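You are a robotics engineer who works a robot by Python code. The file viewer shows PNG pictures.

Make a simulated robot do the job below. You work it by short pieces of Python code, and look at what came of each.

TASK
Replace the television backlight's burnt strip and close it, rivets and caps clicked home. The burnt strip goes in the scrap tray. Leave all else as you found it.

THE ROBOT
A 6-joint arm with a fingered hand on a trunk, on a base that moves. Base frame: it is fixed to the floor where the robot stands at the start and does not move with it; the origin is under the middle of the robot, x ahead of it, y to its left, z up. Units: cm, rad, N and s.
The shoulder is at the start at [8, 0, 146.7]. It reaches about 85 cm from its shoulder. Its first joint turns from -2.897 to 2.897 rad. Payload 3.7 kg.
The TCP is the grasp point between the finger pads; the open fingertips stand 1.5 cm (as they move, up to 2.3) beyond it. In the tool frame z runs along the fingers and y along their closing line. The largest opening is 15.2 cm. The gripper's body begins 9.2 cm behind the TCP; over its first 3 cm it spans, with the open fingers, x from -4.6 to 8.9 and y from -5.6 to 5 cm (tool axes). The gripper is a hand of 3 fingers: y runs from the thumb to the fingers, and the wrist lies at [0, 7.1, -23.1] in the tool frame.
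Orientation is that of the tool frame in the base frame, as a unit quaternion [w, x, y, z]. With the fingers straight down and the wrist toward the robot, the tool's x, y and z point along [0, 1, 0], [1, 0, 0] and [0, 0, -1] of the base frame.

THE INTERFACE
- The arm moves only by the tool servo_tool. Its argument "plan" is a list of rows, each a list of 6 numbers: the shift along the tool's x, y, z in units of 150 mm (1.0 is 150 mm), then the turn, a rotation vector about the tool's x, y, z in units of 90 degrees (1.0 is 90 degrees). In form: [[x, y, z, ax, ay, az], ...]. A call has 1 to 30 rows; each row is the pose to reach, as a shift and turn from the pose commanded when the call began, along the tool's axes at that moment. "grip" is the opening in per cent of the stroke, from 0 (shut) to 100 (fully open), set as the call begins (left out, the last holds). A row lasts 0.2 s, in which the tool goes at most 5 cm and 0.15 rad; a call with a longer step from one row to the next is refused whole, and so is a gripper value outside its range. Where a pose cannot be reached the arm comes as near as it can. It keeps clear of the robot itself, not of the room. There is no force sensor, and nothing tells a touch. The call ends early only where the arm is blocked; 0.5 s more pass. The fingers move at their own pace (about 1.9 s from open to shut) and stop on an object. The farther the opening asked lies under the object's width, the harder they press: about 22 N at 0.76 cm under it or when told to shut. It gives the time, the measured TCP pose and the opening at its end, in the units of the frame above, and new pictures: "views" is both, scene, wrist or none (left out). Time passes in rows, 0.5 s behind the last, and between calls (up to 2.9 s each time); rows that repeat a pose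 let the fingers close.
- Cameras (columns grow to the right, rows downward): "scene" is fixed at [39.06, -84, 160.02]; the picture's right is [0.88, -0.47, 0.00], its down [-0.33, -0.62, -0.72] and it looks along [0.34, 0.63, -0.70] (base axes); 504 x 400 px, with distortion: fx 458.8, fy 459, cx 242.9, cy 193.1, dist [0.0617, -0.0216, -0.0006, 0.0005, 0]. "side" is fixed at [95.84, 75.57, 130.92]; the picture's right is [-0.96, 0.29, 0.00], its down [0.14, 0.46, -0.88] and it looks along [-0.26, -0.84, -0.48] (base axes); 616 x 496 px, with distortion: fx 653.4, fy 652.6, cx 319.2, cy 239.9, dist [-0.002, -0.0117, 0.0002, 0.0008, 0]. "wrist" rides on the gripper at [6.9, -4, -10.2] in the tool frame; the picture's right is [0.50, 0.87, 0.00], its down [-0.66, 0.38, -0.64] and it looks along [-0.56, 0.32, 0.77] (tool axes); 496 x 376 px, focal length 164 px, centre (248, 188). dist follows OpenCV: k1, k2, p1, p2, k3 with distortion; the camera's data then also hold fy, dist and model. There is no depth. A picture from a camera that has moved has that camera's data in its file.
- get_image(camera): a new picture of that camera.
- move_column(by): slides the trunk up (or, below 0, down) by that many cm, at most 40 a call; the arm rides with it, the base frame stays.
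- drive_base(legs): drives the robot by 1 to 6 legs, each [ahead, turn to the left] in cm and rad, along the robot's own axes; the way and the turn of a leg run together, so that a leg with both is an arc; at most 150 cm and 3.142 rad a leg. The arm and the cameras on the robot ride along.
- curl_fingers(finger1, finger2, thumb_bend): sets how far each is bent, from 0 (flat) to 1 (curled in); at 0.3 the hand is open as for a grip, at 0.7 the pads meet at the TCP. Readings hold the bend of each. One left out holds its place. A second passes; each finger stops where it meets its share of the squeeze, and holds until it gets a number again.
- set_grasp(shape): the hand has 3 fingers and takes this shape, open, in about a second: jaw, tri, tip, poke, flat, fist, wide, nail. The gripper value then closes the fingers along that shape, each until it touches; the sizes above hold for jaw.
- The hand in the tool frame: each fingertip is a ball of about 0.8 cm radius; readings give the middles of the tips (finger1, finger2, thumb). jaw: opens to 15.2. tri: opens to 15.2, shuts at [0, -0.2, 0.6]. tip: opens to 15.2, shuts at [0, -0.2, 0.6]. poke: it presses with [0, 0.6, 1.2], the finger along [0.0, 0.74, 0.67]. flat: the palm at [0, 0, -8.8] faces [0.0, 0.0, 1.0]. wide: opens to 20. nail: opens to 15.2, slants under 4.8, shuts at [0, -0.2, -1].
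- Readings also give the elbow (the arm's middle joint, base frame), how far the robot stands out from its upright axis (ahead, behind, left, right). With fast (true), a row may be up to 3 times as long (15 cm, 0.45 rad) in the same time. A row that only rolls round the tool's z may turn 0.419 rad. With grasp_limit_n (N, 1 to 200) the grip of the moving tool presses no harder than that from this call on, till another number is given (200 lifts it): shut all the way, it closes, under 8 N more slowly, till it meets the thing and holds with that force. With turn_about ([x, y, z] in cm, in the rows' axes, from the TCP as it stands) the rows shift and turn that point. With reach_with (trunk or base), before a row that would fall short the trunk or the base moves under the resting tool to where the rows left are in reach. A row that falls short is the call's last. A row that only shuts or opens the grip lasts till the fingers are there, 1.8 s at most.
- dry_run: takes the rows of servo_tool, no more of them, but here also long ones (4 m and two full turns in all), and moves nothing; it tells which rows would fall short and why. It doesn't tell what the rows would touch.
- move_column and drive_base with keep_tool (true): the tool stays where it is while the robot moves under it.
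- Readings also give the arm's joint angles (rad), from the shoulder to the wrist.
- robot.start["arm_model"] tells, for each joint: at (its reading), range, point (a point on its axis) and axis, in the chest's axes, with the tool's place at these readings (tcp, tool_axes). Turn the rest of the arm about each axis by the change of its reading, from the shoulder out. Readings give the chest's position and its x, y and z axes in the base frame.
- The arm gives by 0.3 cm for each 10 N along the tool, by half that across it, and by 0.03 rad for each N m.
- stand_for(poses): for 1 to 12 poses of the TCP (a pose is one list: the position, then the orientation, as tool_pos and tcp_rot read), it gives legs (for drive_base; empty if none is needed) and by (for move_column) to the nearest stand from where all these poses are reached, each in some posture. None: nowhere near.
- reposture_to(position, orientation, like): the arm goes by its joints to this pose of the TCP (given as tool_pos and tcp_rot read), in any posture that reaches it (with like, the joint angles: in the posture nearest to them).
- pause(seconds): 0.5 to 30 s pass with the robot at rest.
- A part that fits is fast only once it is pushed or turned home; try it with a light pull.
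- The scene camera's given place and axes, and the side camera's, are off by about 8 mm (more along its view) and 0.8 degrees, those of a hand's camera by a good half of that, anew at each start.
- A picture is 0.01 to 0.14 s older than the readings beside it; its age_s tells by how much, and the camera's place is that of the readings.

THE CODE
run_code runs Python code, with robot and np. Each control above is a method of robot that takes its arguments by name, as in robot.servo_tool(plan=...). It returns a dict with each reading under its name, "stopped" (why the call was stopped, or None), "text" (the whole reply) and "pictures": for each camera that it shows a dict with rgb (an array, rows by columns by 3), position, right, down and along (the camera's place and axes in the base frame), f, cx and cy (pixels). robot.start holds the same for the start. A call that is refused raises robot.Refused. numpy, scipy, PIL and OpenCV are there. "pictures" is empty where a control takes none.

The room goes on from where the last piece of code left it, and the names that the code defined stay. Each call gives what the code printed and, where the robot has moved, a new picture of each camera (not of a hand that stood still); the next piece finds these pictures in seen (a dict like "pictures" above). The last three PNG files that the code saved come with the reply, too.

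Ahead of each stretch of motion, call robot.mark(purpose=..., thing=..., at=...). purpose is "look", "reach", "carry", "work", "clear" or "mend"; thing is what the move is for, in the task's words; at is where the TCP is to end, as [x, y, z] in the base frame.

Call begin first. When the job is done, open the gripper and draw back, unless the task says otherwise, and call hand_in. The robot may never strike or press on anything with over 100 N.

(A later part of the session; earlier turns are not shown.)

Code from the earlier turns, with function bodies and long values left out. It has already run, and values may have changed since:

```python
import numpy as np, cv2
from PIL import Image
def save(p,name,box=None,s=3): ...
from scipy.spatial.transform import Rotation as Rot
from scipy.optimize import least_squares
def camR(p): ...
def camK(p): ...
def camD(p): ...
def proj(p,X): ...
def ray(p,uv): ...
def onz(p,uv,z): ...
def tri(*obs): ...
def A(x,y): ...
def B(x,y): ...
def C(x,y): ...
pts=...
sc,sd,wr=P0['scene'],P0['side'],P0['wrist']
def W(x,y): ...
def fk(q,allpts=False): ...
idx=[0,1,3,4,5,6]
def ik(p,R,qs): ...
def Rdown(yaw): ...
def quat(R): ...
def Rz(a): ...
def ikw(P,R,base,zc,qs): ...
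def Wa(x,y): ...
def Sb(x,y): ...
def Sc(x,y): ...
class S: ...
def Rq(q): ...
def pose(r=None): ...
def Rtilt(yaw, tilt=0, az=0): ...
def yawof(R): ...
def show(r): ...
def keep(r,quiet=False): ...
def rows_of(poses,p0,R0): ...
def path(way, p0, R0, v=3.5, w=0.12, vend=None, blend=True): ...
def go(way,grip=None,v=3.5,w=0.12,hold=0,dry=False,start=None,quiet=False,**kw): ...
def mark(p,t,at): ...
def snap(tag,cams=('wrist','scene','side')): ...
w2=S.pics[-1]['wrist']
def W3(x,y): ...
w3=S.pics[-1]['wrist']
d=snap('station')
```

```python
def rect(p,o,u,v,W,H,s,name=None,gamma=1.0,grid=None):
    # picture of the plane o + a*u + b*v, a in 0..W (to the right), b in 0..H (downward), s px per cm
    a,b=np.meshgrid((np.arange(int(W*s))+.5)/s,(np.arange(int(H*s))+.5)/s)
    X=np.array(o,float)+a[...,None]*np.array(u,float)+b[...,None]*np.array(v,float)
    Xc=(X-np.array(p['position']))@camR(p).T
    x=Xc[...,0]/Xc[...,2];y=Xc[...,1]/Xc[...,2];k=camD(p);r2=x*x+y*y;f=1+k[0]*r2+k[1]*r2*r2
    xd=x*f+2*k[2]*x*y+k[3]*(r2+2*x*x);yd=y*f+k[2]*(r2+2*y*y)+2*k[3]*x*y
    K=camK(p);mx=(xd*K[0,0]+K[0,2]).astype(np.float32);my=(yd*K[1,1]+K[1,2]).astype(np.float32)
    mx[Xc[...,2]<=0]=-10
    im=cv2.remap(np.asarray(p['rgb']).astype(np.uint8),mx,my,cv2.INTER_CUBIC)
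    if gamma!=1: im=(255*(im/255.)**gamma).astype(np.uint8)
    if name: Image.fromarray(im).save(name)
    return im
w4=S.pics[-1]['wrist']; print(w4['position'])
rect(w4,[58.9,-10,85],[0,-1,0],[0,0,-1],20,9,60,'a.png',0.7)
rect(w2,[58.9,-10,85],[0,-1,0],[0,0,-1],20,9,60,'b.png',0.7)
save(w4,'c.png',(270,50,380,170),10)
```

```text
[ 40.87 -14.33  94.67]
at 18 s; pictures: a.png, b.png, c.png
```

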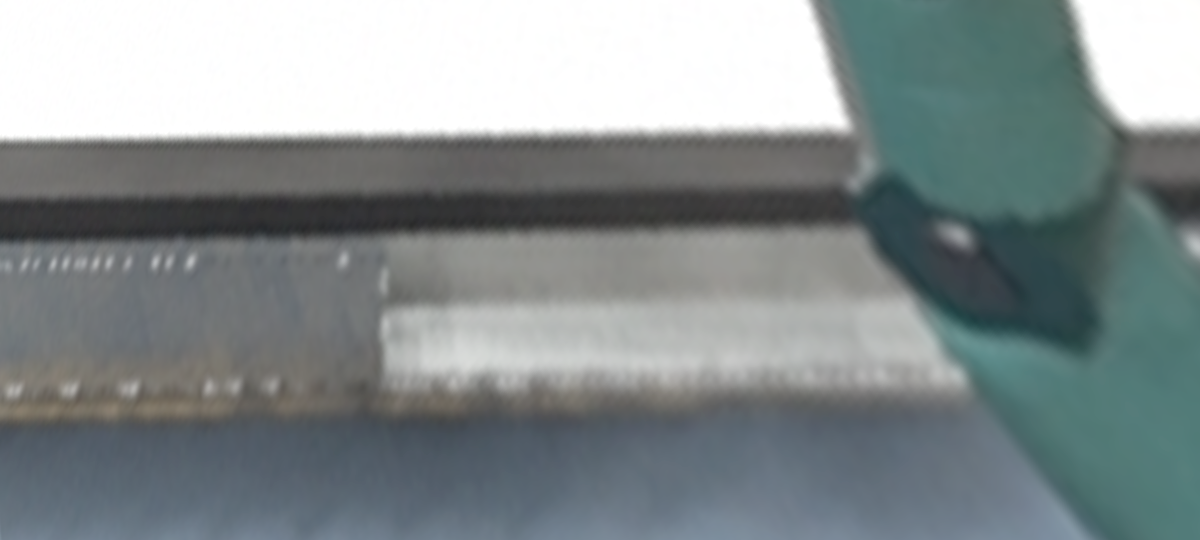

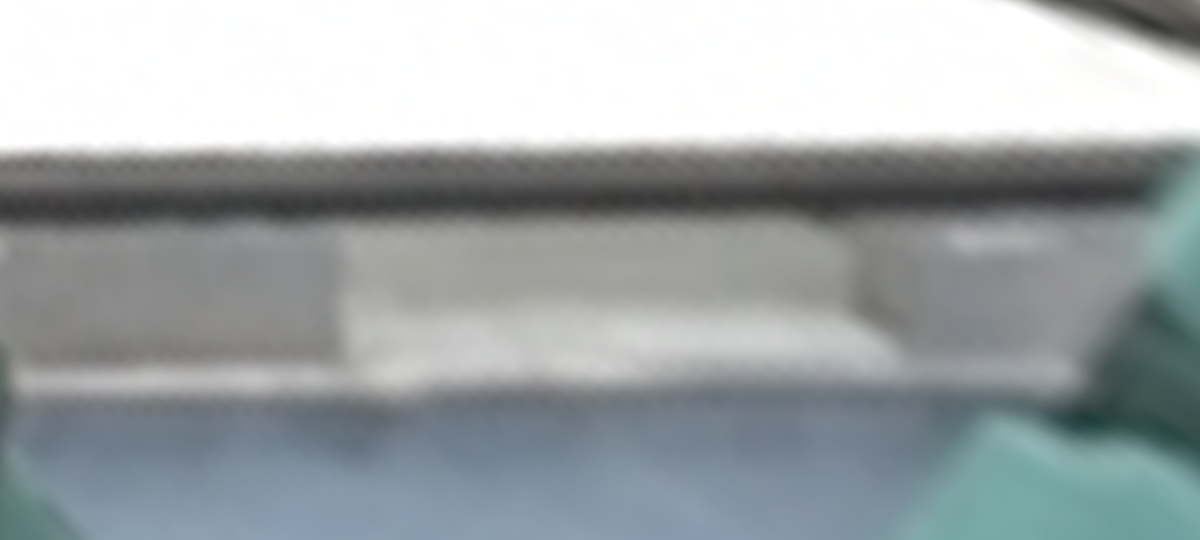

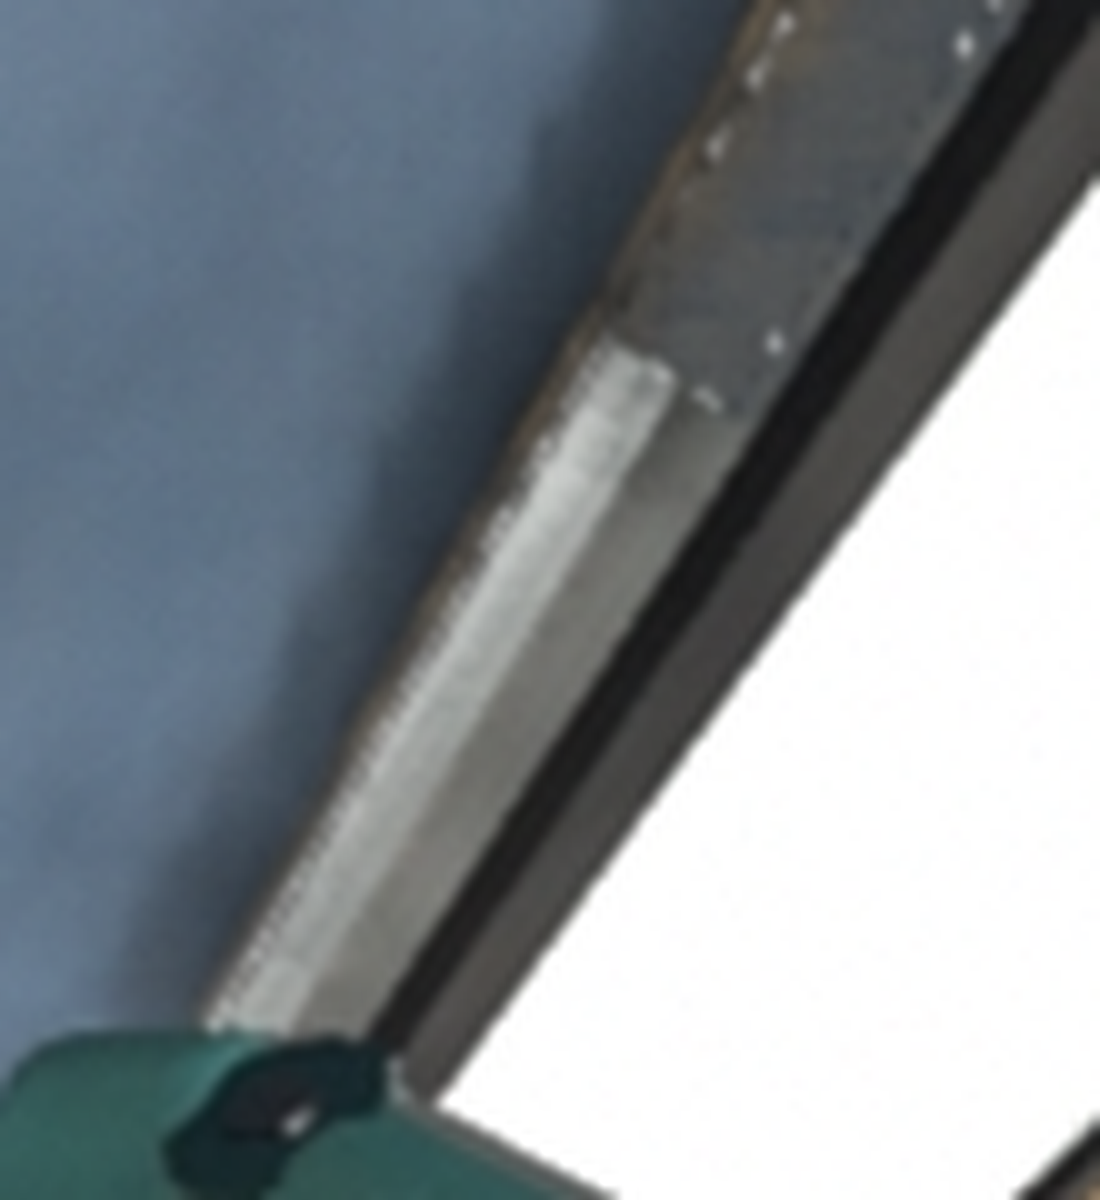

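```python
def base_now():
    r=S.r; a=np.array(r['chest axes']); c=r['chest position']
    return (c[0],c[1],np.arctan2(S.r['robot x, y, heading'][2]*0+a[0][1] if False else np.sin(r['robot x, y, heading'][2]),np.cos(r['robot x, y, heading'][2]))),c[2]
def check(way,zc=None,q=None,start=None,base=None,every=3):
    b,z=base_now(); zc=zc or z; b=base or b; q=np.array(S.r['joint angles']) if q is None else q
    p0,R0=start or pose(); ps=path(way,p0,R0)
    for i,(p,R) in enumerate(ps):
        q,e=ikw(p,R,b,zc,q)
        if i%every==0 or i==len(ps)-1 or e>0.05:
            el=Rz(b[2])@fk(q,True)[1][3]+[b[0],b[1],zc]
            print(i,p,'%.0f'%yawof(R),q[idx],'err %.2f'%e,'elbow',el)
    return q
print(S.r['chest axes'],base_now())
way=[([61.2,-1.6,88.5],Rdown(212))]
q=check(way)
go(way,dry=True)
b,_=base_now()
for zc in (116,119,122):
  print(zc)
  for nm,P,R in [('NL',[61.2,-1.6,83.5],Rdown(212)),('NLup',[61.2,-1.6,88],Rdown(212)),('FL',[81.3,-1.4,83.5],Rdown(205)),('FR',[81.7,-39.7,83.5],Rtilt(167,6,-25)),('NR',[61.6,-40,83.5],Rdown(165)),('bar',[59.9,-20.6,83],Rdown(180)),('barup',[59.9,-20.6,90],Rdown(180)),('park',[52,-40,79.5],Rdown(165)),('parkL',[61,7,79.5],Rdown(222)),('lay',[64,32,80],Rdown(266))]:
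    q1,e=ikw(P,R,b,zc,q); print('  ',nm,q1[idx],round(e,2))
```

```text
[[0.9715, -0.2369, -0.0002], [0.2369, 0.9715, 0.0004], [0.0001, -0.0004, 1.0]] ((12.3, -9.31, np.float64(-0.238)), 146.77)
0 [ 47.01 -22.47  87.14] 344 [ 0.18 -0.11  1.76 -0.03 -1.92 -0.15] err 0.00 elbow [ 19.85 -11.09 112.47]
3 [ 49.07 -19.45  87.34] 323 [ 0.08 -0.07  1.73  0.17 -1.94  0.32] err 0.00 elbow [ 21.25 -11.57 112.49]
6 [ 51.18 -16.34  87.54] 303 [-0.02 -0.02  1.68  0.35 -1.86  0.77] err 0.00 elbow [ 22.78 -11.8  112.58]
9 [ 53.29 -13.24  87.74] 284 [-0.1   0.02  1.64  0.48 -1.71  1.18] err 0.00 elbow [ 24.22 -11.78 112.73]
12 [ 55.4  -10.14  87.94] 265 [-0.18  0.06  1.6   0.54 -1.52  1.55] err 0.00 elbow [ 25.55 -11.53 112.91]
15 [57.51 -7.03 88.15] 245 [-0.26  0.1   1.55  0.52 -1.31  1.92] err 0.00 elbow [ 26.82 -11.07 113.14]
18 [59.62 -3.93 88.35] 226 [-0.34  0.14  1.5   0.43 -1.11  2.32] err 0.00 elbow [ 28.14 -10.38 113.44]
21 [61.2 -1.6 88.5] 212 [-0.4   0.17  1.45  0.3  -0.98  2.66] err 0.00 elbow [ 29.24  -9.67 113.75]
22 every row is in reach
fingertips at the last pose, as now bent (base frame): [[61.4, -4.2, 87.9], [58.9, -0.3, 87.9], [63.6, -0.2, 87.9]]
116
   NL [-0.4   0.45  2.1   0.26 -1.88  2.91] 0.0
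   NLup [-0.4   0.56  2.13  0.28 -2.01  2.95] 0.28
   FL [-0.36  0.95  1.03  0.21 -1.32  2.85] 0.0
   FR [ 0.22  1.12  0.64  0.18 -0.98  2.86] 0.0
   NR [ 0.42  0.63  1.73  0.25 -1.69  2.86] 0.0
   bar [ 0.04  0.41  2.15  0.19 -1.88  2.98] 0.0
   barup [ 0.04  0.55  2.18  0.2  -2.01  3.  ] 2.26
   park [ 0.58  0.4   1.99  0.36 -1.76  2.76] 0.0
   parkL [-0.6   0.42  1.94  0.24 -1.7   2.88] 0.0
   lay [-0.93  0.98  0.84  0.5  -1.33  2.34] 0.0
119
   NL [-0.4   0.39  2.06  0.26 -1.78  2.89] 0.0
   NLup [-0.4   0.49  2.11  0.27 -1.93  2.93] 0.0
   FL [-0.36  0.92  0.98  0.21 -1.24  2.83] 0.0
   FR [ 0.22  1.12  0.52  0.2  -0.86  2.84] 0.0
   NR [ 0.42  0.58  1.69  0.25 -1.61  2.84] 0.0
   bar [ 0.04  0.34  2.11  0.18 -1.77  2.96] 0.0
   barup [ 0.04  0.51  2.19  0.2  -2.01  3.  ] 0.26
   park [ 0.58  0.34  1.94  0.35 -1.66  2.73] 0.0
   parkL [-0.6   0.37  1.89  0.24 -1.6   2.86] 0.0
   lay [-0.93  0.97  0.76  0.51 -1.24  2.29] 0.0
122
   NL [-0.4   0.33  2.01  0.25 -1.68  2.86] 0.0
   NLup [-0.4   0.42  2.08  0.26 -1.83  2.9 ] 0.0
   FL [-0.36  0.9   0.91  0.22 -1.15  2.81] 0.0
   FR [ 0.22  1.2   0.24  0.25 -0.66  2.77] 0.1
   NR [ 0.42  0.54  1.64  0.25 -1.52  2.82] 0.0
   bar [ 0.04  0.28  2.06  0.18 -1.67  2.94] 0.0
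   barup [ 0.04  0.43  2.16  0.19 -1.91  2.99] 0.0
   park [ 0.58  0.3   1.88  0.35 -1.56  2.69] 0.0
   parkL [-0.6   0.33  1.83  0.24 -1.5   2.83] 0.0
   lay [-0.93  0.98  0.62  0.54 -1.14  2.22] 0.0
at 18 s; pictures: scene, wrist, side
```

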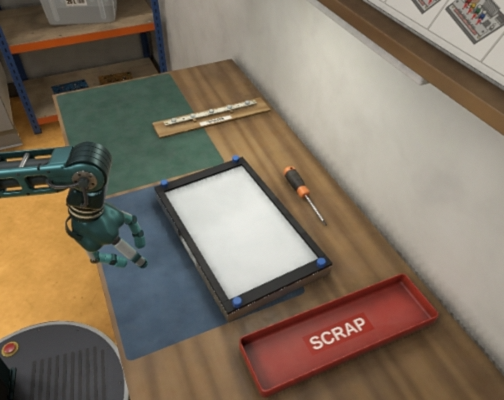

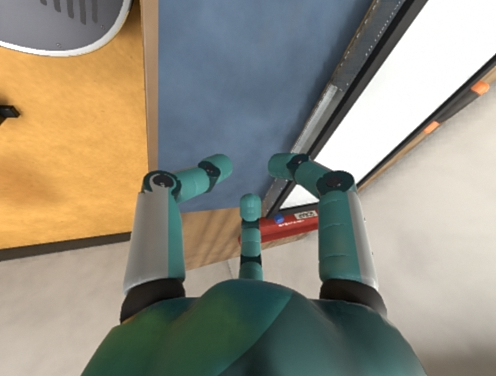

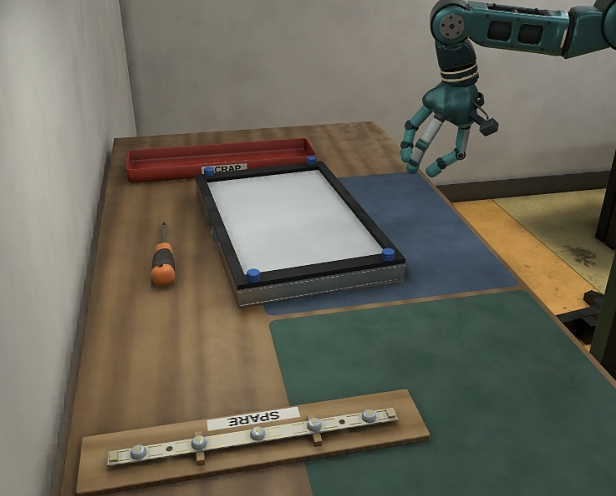

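```python
mark('reach','near left cap',[61.2,-1.6,83.5])
ps=path(way,*pose()); mid=ps[12]
go([(mid[0],mid[1])]); snap('mid')
go(way); snap('aboveNL')
r=keep(robot.move_column(by=-27,keep_tool=True)); d=snap('aboveNL2')
save(S.pics[-3]['wrist'],'a.png',None,2.5)
save(d['wrist'],'b.png',None,3)
```

```text
t 20.9 pos [ 55.35 -10.17  87.91] yaw 264.4 z [0.124, -0.171, -0.977] gap 3.69 stopped None
   q [-0.178, 0.061, 0.0, 1.597, 0.536, -1.518, 1.555] tips [[2.35, 1.28, 0.68], [-2.37, 1.22, 0.69], [0.05, -2.77, 0.6]] bend [0.61, 0.61, 0.6] base [12.3, -9.09, -0.238] chest [12.24, -9.15, 146.67] elbow [25.38, -11.38, 112.58]
t 23.4 pos [61.3  -1.61 88.47] yaw 212.4 z [-0.006, -0.006, -1.0] gap 3.69 stopped None
   q [-0.401, 0.182, 0.0, 1.44, 0.302, -0.99, 2.655] tips [[2.35, 1.28, 0.68], [-2.37, 1.22, 0.69], [0.05, -2.77, 0.6]] bend [0.61, 0.61, 0.6] base [12.3, -9.09, -0.238] chest [12.24, -9.15, 146.67] elbow [29.36, -9.45, 113.86]
t 27.8 pos [61.22 -1.7  88.42] yaw 212.4 z [-0.006, -0.006, -1.0] gap 3.69 stopped None
   q [-0.401, 0.487, 0.0, 2.098, 0.269, -1.918, 2.916] tips [[2.35, 1.28, 0.68], [-2.37, 1.22, 0.69], [0.05, -2.77, 0.6]] bend [0.61, 0.61, 0.6] base [12.3, -9.09, -0.238] chest [12.18, -9.13, 119.93] elbow [38.9, -7.95, 91.44]
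at 28 s; pictures: scene, wrist, side, a.png, b.png
```

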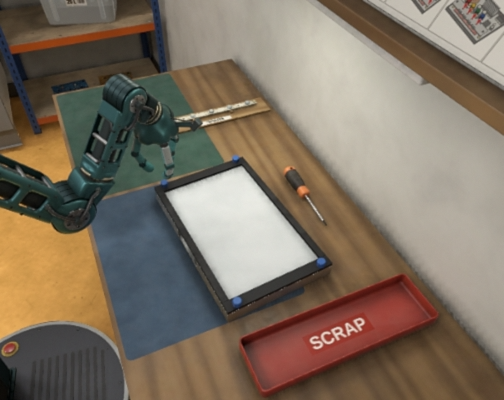

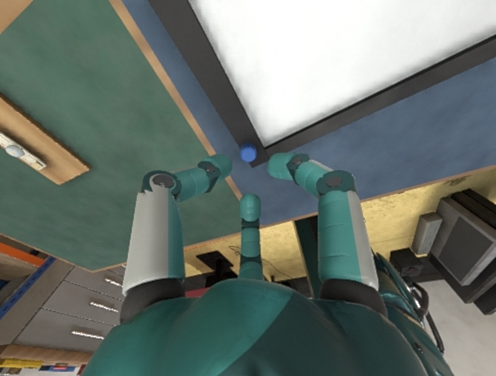

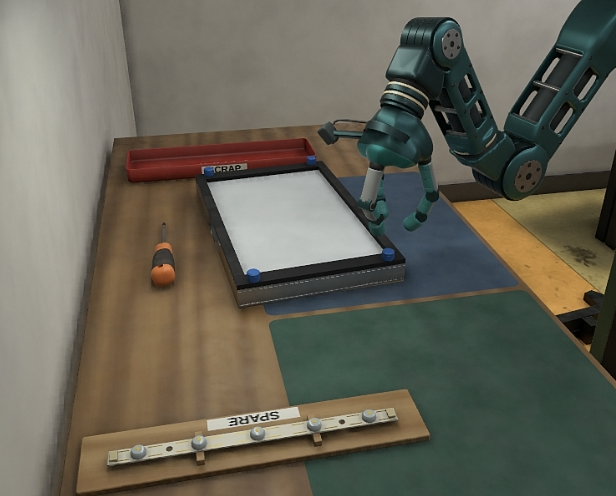

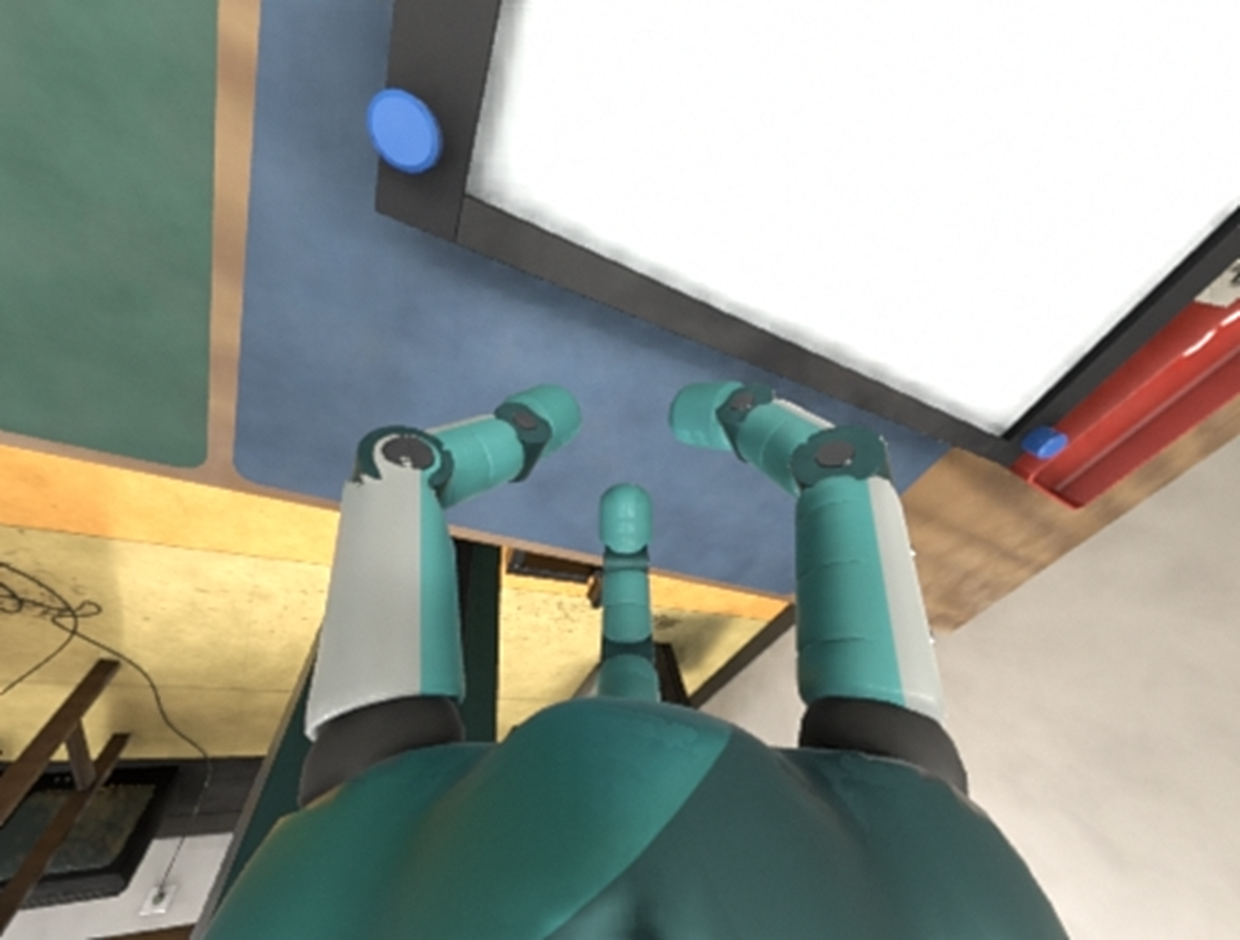

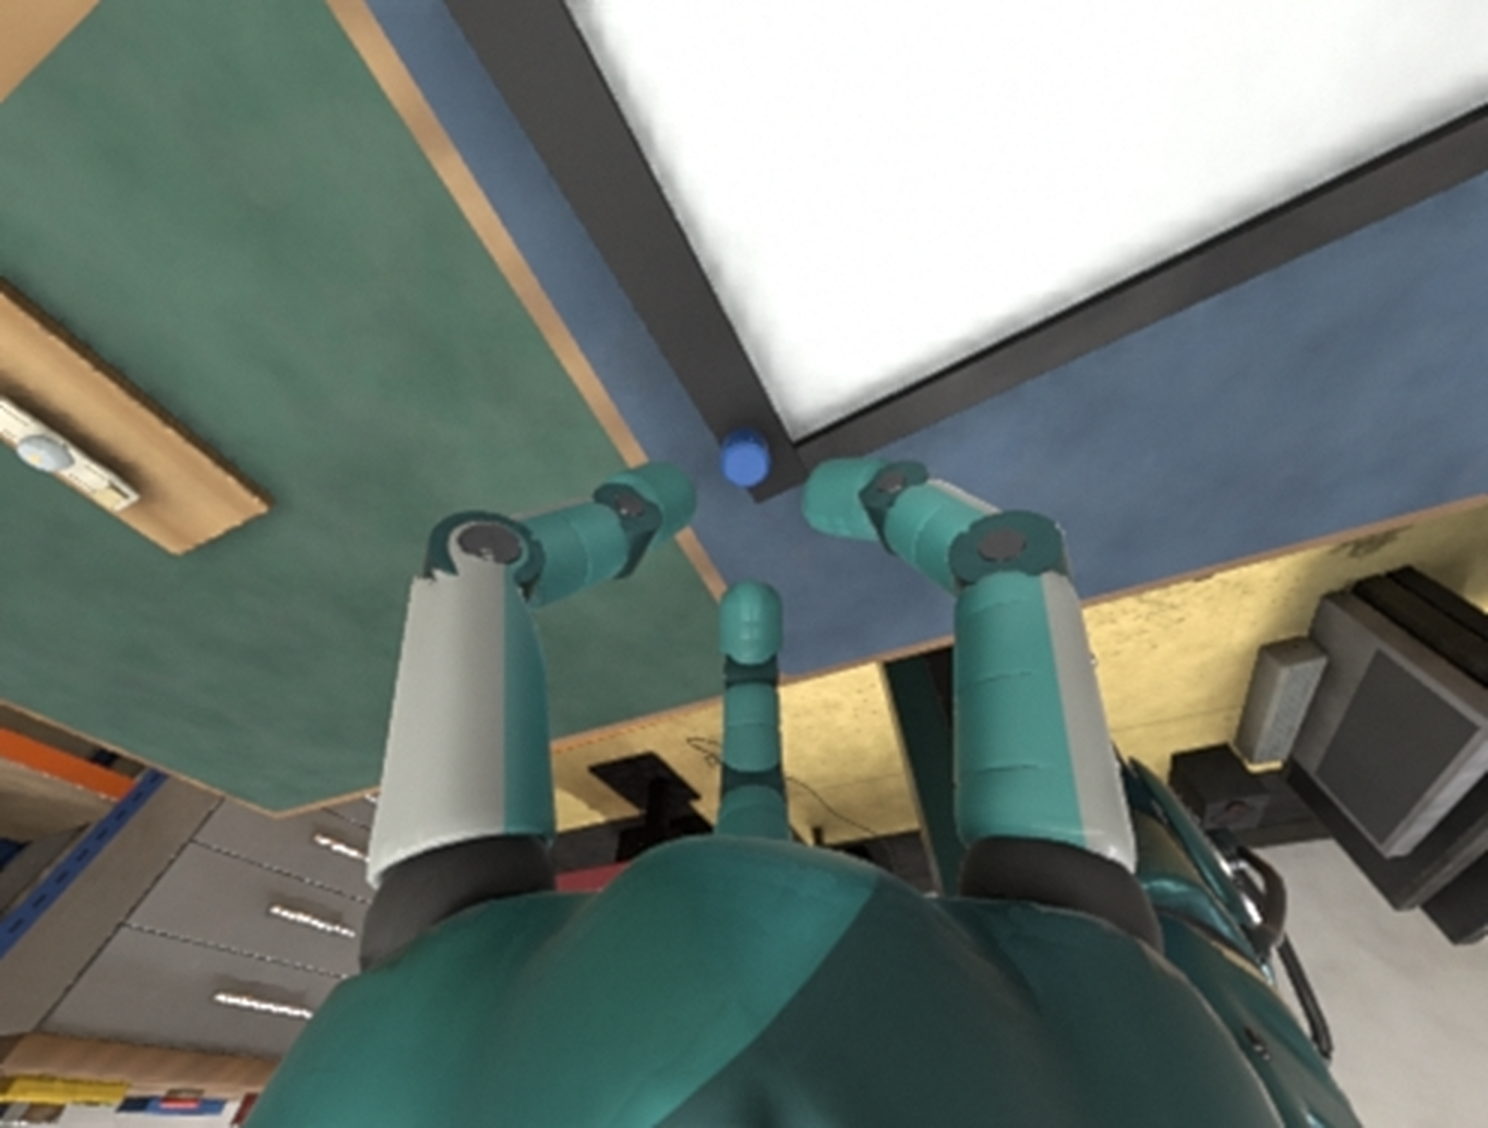

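```python
from PIL import ImageDraw
def montage(items,name,half=14,s=9,cols=5):
    # items: (pic, uv, label); ticks every 5 px, labelled crop origin
    n=len(items); W_=2*half*s; M=Image.new('RGB',(cols*(W_+4),((n+cols-1)//cols)*(W_+16)),(255,255,255)); D=ImageDraw.Draw(M)
    for i,(p,uv,lab) in enumerate(items):
        x0,y0=int(round(uv[0]))-half,int(round(uv[1]))-half
        im=Image.fromarray(np.asarray(p['rgb']).astype(np.uint8)).crop((x0,y0,x0+2*half,y0+2*half)).resize((W_,W_),Image.BICUBIC)
        im=Image.fromarray((255*(np.asarray(im)/255.)**0.75).astype(np.uint8))
        d=ImageDraw.Draw(im); X,Y=(uv[0]-x0+.5)*s,(uv[1]-y0+.5)*s
        d.line([X-4,Y,X+4,Y],fill=(255,0,0)); d.line([X,Y-4,X,Y+4],fill=(255,0,0))
        ox,oy=(i%cols)*(W_+4),(i//cols)*(W_+16); M.paste(im,(ox,oy+14)); D.text((ox+2,oy+1),f'{i} {lab}',fill=(0,0,0))
    M.save(name)
for i,d in enumerate(S.pics): print(i,d['tag'])
def W25(x,y): return (x/2.5-.5,y/2.5-.5)
obs=[] # (pic index, cam, point name, uv)
for k,(a,b) in pts.items():
    if k in('matblue','sdtip') or k.startswith('tray'): continue
    obs+= [(0,'scene',k,a),(0,'side',k,b)]
obs+=[(5,'wrist','capNL',W25(403,131)),(5,'wrist','frNL',W25(376,211)),(5,'wrist','inNL',W25(466,194)),(5,'wrist','capNR',W25(1049,444)),(5,'wrist','inNR',W25(1003,437)),
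(7,'wrist','capNL',W3(745,463)),(7,'wrist','frNL',W3(758,502)),(7,'wrist','inNL',W3(794,446)),(7,'wrist','bd2',W3(267,511)),(7,'wrist','bd1',W3(179,554)),(7,'wrist','led1',W3(37,455)),
(4,'wrist','capNR',W3(840,661)),(4,'wrist','inNR',W3(840,627)),(4,'wrist','frNR',W3(812,654)),
(1,'wrist','capNL',W3(1079,497)),(1,'wrist','capFL',W3(1170,535)),(1,'wrist','capFR',W3(880,745)),(1,'wrist','frNL',W3(1060,472)),
(0,'wrist','inNL',W25(1162,675))]
montage([(S.pics[i][c],uv,f'{i}{c} {k}') for i,c,k,uv in obs if c=='wrist'],'a.png')
montage([(S.pics[i][c],uv,f'{i}{c} {k}') for i,c,k,uv in obs if c!='wrist'][:20],'b.png',half=9,s=14)
```

```text
0 start
1 lift
2 station
3 station
4 station
5 mid
6 aboveNL
7 aboveNL2
at 28 s; pictures: a.png, b.png
```

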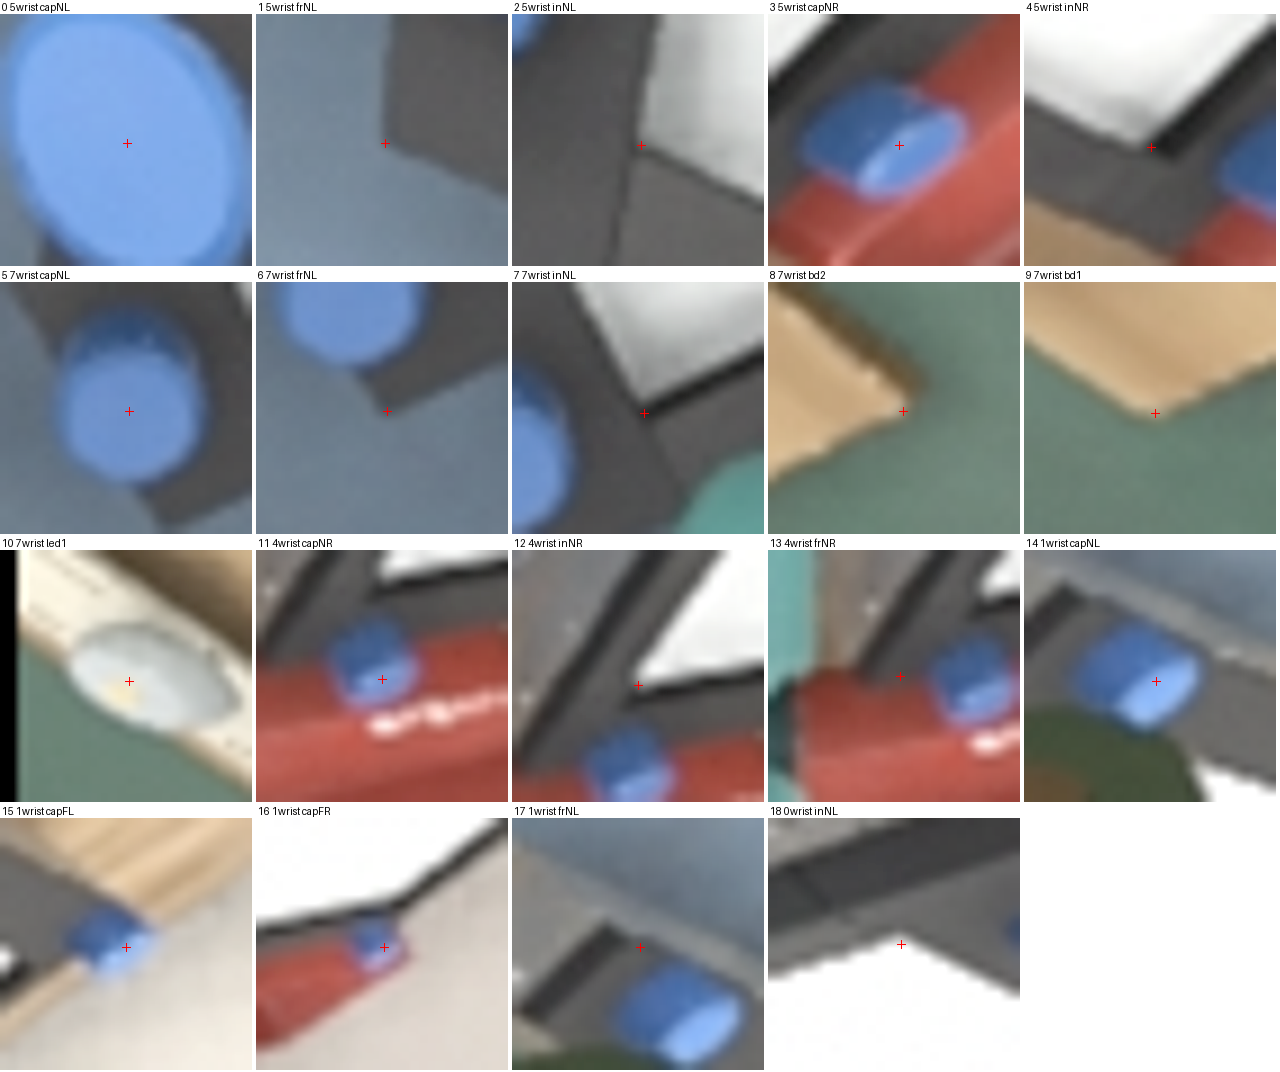

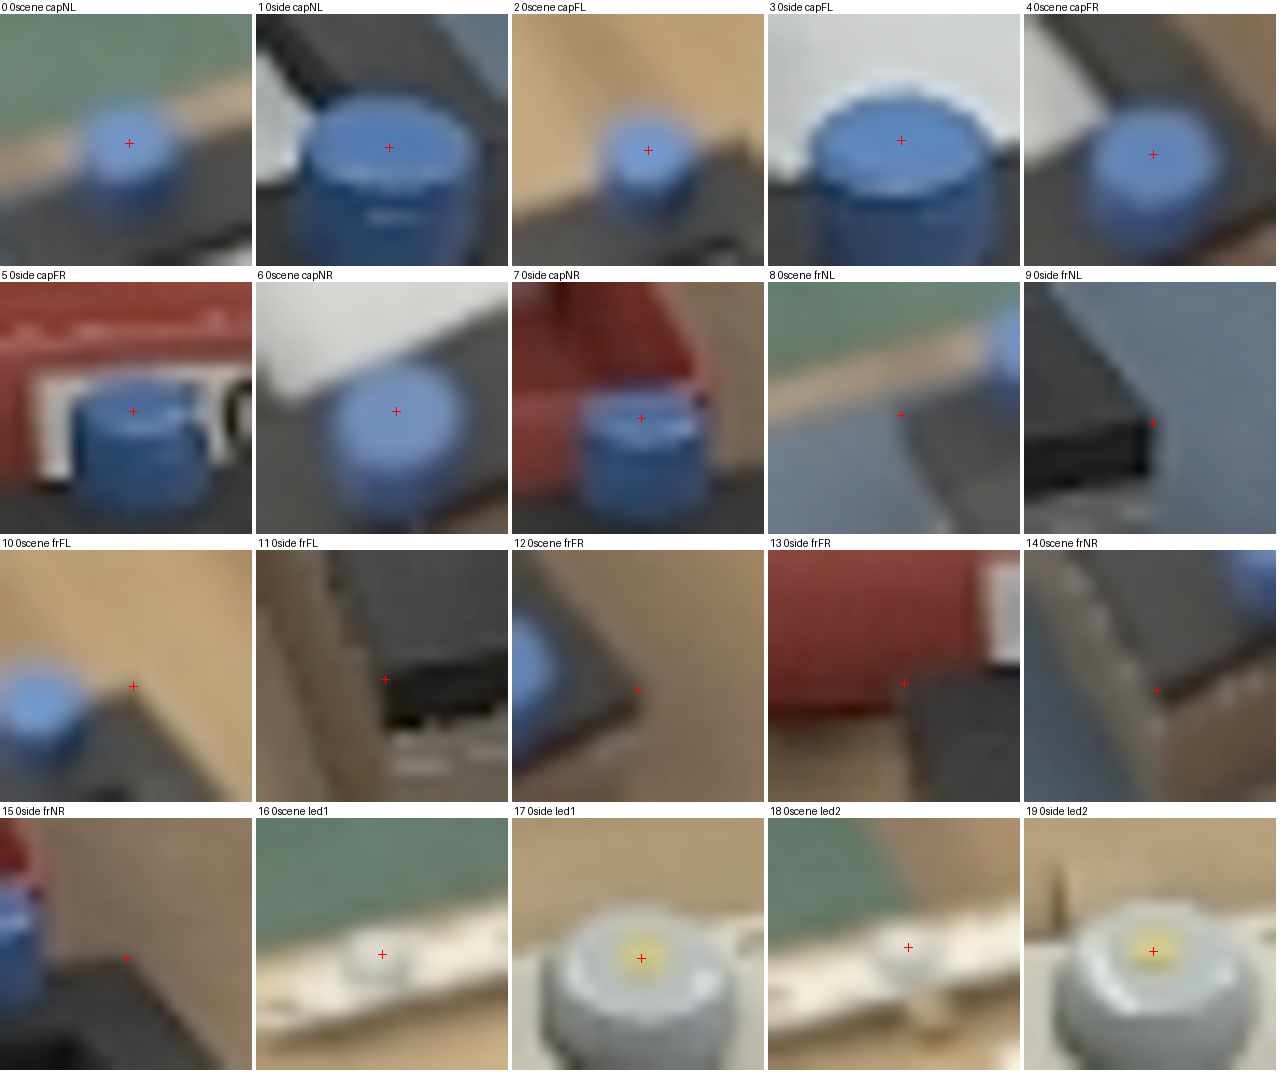

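```python
cor={(5,'capNR'):(1.4,1.1),(5,'inNR'):(2.1,1.4),(7,'capNL'):(0,.5),(7,'frNL'):(0,.6),(7,'inNL'):(.4,1.1),(7,'bd2'):(1,-.3),(7,'bd1'):(-.2,1.2),(7,'led1'):(-.8,1.4),(4,'capNR'):(0,1),(4,'inNR'):(-1.3,2.3),(4,'frNR'):(-3.8,.8),(1,'capNL'):(.4,1),(1,'capFL'):(0,.9),(1,'capFR'):(.2,.6),(1,'frNL'):(-2,-1.1),(0,'inNL'):(0,-1),(5,'frNL'):(-.3,.3),(5,'inNL'):(-.2,.2)}
obs2=[(i,c,k,tuple(np.array(uv)+(cor.get((i,k),(0,0)) if c=='wrist' else 0))) for i,c,k,uv in obs]
CAL={'wrist':np.zeros(6),'scene':np.zeros(6),'side':np.zeros(6)}
def cal(p,c,x=None):
    x=CAL[c] if x is None else x; R=camR(p); R2=Rot.from_rotvec(x[3:]).as_matrix()@R
    q=dict(p); q['position']=np.array(p['position'])+R.T@x[:3]; q['right'],q['down'],q['along']=R2; return q
def fproj(p,X):
    X=np.atleast_2d(X); Xc=(X-p['position'])@np.array([p['right'],p['down'],p['along']]).T
    x=Xc[:,0]/Xc[:,2];y=Xc[:,1]/Xc[:,2];k=camD(p);r2=x*x+y*y;f=1+k[0]*r2+k[1]*r2*r2
    return np.c_[(x*f+2*k[2]*x*y+k[3]*(r2+2*x*x))*p['f']+p['cx'],(y*f+k[2]*(r2+2*y*y)+2*k[3]*x*y)*p.get('fy',p['f'])+p['cy']]
TV=dict(x=71.4,y=-20.6,psi=0.012,zf=81.9,a=12.5,b=20,ai=10.8,bi=17.6,ca=10.05,cb=19.2,zc=83.2,rc=0.85,t=0.6,zt=78.)
def tvp(T,u,v,z):
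    u,v,z=np.broadcast_arrays(u,v,z); c,s=np.cos(T['psi']),np.sin(T['psi']); return np.stack([T['x']+c*u-s*v,T['y']+s*u+c*v,z*1.0],-1)
SG={'NL':(-1,1),'FL':(1,1),'FR':(1,-1),'NR':(-1,-1)}
def tvpoint(T,k):
    s=SG[k[-2:]]
    if k.startswith('cap'): return tvp(T,s[0]*T['ca'],s[1]*T['cb'],T['zc'])
    if k.startswith('fr'): return tvp(T,s[0]*T['a'],s[1]*T['b'],T['zf'])
    return tvp(T,s[0]*T['ai'],s[1]*T['bi'],T['zf'])
free=[k for k in pts if k[:2] in('le','h1','h2','bd')]
FP={k:tri((sc,pts[k][0]),(sd,pts[k][1]))[0] for k in free}
tk=['x','y','psi','zf','a','b','ai','bi','ca','cb','zc']
def unpack(x):
    C_={c:x[6*i:6*i+6] for i,c in enumerate(('wrist','scene','side'))}; T=dict(TV); T.update(zip(tk,x[18:18+len(tk)]))
    F=dict(zip(free,x[18+len(tk):].reshape(-1,3))); return C_,T,F
def res(x,pr=False):
    C_,T,F=unpack(x); r=[]
    for i,c,k,uv in obs2:
        X=F[k] if k in F else tvpoint(T,k); e=fproj(cal(S.pics[i][c],c,C_[c]),X)[0]-uv
        if pr and np.abs(e).max()>.6: print(i,c,k,e)
        r+=list(e/(0.6 if c=='wrist' else 0.35))
    r+=list(C_['wrist']/np.r_[[.3]*3,[.006]*3])+list(C_['scene']/np.r_[.6,.6,1,[.01]*3])+list(C_['side']/np.r_[.6,.6,1,[.01]*3])
    return np.array(r)
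x0=np.r_[np.zeros(18),[TV[k] for k in tk],np.concatenate([FP[k] for k in free])]
sol=least_squares(res,x0,loss='soft_l1'); C_,T,F=unpack(sol.x); res(sol.x,True)
cov=np.linalg.inv(sol.jac.T@sol.jac); sg=np.sqrt(np.diag(cov))
for c in C_: print(c,C_[c][:3],np.degrees(C_[c][3:]))
print({k:(round(T[k],3),round(sg[18+i],3)) for i,k in enumerate(tk)})
for k in SG: print(k,tvpoint(T,'cap'+k))
print(F)
CAL.update(C_);TV.update(T);FP.update(F)
```

```text
0 scene frNR [ 0.16 -0.61]
0 scene bd2 [-0.38  0.68]
7 wrist inNL [ 0.13 -0.6 ]
4 wrist capNR [ 1.42 -0.44]
4 wrist frNR [0.86 0.86]
1 wrist capFL [ 0.57 -0.61]
1 wrist frNL [ 1.04 -0.12]
0 wrist inNL [-0.87  0.1 ]
wrist [-0.37 -0.55 -0.81] [-0.49  0.23 -0.3 ]
scene [ 0.32 -0.11 -0.25] [ 0.16 -0.24  0.16]
side [0.01 0.74 1.2 ] [ 0.09 -0.14  0.36]
{'x': (np.float64(71.77), np.float64(0.186)), 'y': (np.float64(-20.49), np.float64(0.071)), 'psi': (np.float64(0.01), np.float64(0.003)), 'zf': (np.float64(81.017), np.float64(0.57)), 'a': (np.float64(12.53), np.float64(0.076)), 'b': (np.float64(20.029), np.float64(0.091)), 'ai': (np.float64(10.941), np.float64(0.083)), 'bi': (np.float64(17.541), np.float64(0.082)), 'ca': (np.float64(10.04), np.float64(0.064)), 'cb': (np.float64(19.27), np.float64(0.087)), 'zc': (np.float64(82.333), np.float64(0.562))}
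NL [61.53 -1.32 82.33]
FL [81.61 -1.12 82.33]
FR [ 82.01 -39.65  82.33]
NR [ 61.93 -39.86  82.33]
{'led1': array([74.84, 26.21, 79.53]), 'led2': array([80.84, 25.69, 79.48]), 'led3': array([86.87, 25.24, 79.5 ]), 'led4': array([92.9 , 24.73, 79.49]), 'led5': array([98.94, 24.32, 79.53]), 'h1': array([77.85, 26.05, 78.95]), 'h2': array([95.92, 24.59, 78.93]), 'bd1': array([69.1 , 29.52, 77.85]), 'bd2': array([68.53, 22.2 , 77.88]), 'bd3': array([104.55,  19.49,  77.94]), 'bd4': array([105.04,  26.79,  78.01])}
at 28 s; pictures: none, as the robot has not moved
```

```python
def tipsw(r):
    p,R=pose(r); return p+np.array(r['fingertips'])@R.T
def ballring(p,X,rad):
    d=X-p['position'];d/=np.linalg.norm(d);u=np.cross(d,[0.1,0.2,1]);u/=np.linalg.norm(u);v=np.cross(d,u);a=np.linspace(0,2*np.pi,40)
    return fproj(p,X+rad*(np.cos(a)[:,None]*u+np.sin(a)[:,None]*v))
def over(p,curves,box=None,s=6,name=None,gamma=0.8,cols=None):
    im=Image.fromarray((255*(np.asarray(p['rgb'])/255.)**gamma).astype(np.uint8)); box=[int(b) for b in (box or (0,0,im.width,im.height))]
    im=im.crop(box); im=im.resize((int(im.width*s),int(im.height*s)),Image.BICUBIC); d=ImageDraw.Draw(im)
    for j,c in enumerate(curves):
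        c=(np.atleast_2d(c)-box[:2]+.5)*s; col=(cols[j] if cols else (255,0,0))
        if len(c)==1: x,y=c[0]; d.line([x-4,y,x+4,y],fill=col); d.line([x,y-4,x,y+4],fill=col)
        else: d.line([tuple(a) for a in c],fill=col)
    if name: im.save(name)
    return im
def grid(ims,name,cols=3):
    w=max(i.width for i in ims);h=max(i.height for i in ims);M=Image.new('RGB',(cols*(w+3),((len(ims)+cols-1)//cols)*(h+3)),(255,255,255))
    for i,im in enumerate(ims): M.paste(im,((i%cols)*(w+3),(i//cols)*(h+3)))
    M.save(name)
def tipview(i,c,half=28,s=7):
    d=S.pics[i];p=cal(d[c],c);X=tipsw(d['r']);m=fproj(p,X).mean(0)
    return over(p,[ballring(p,x,0.8) for x in X],(m[0]-half,m[1]-half,m[0]+half,m[1]+half),s)
grid([tipview(i,'side') for i in (1,2,4,5,6)]+[tipview(0,'side',49,4)],'a.png')
grid([tipview(i,'scene',22,9) for i in (1,4,5,6,7)]+[tipview(0,'scene',49,4)],'b.png')
grid([tipview(7,'wrist',70,5),tipview(0,'wrist',140,2.5)],'c.png',2)
```

```text
at 28 s; pictures: a.png, b.png, c.png
```

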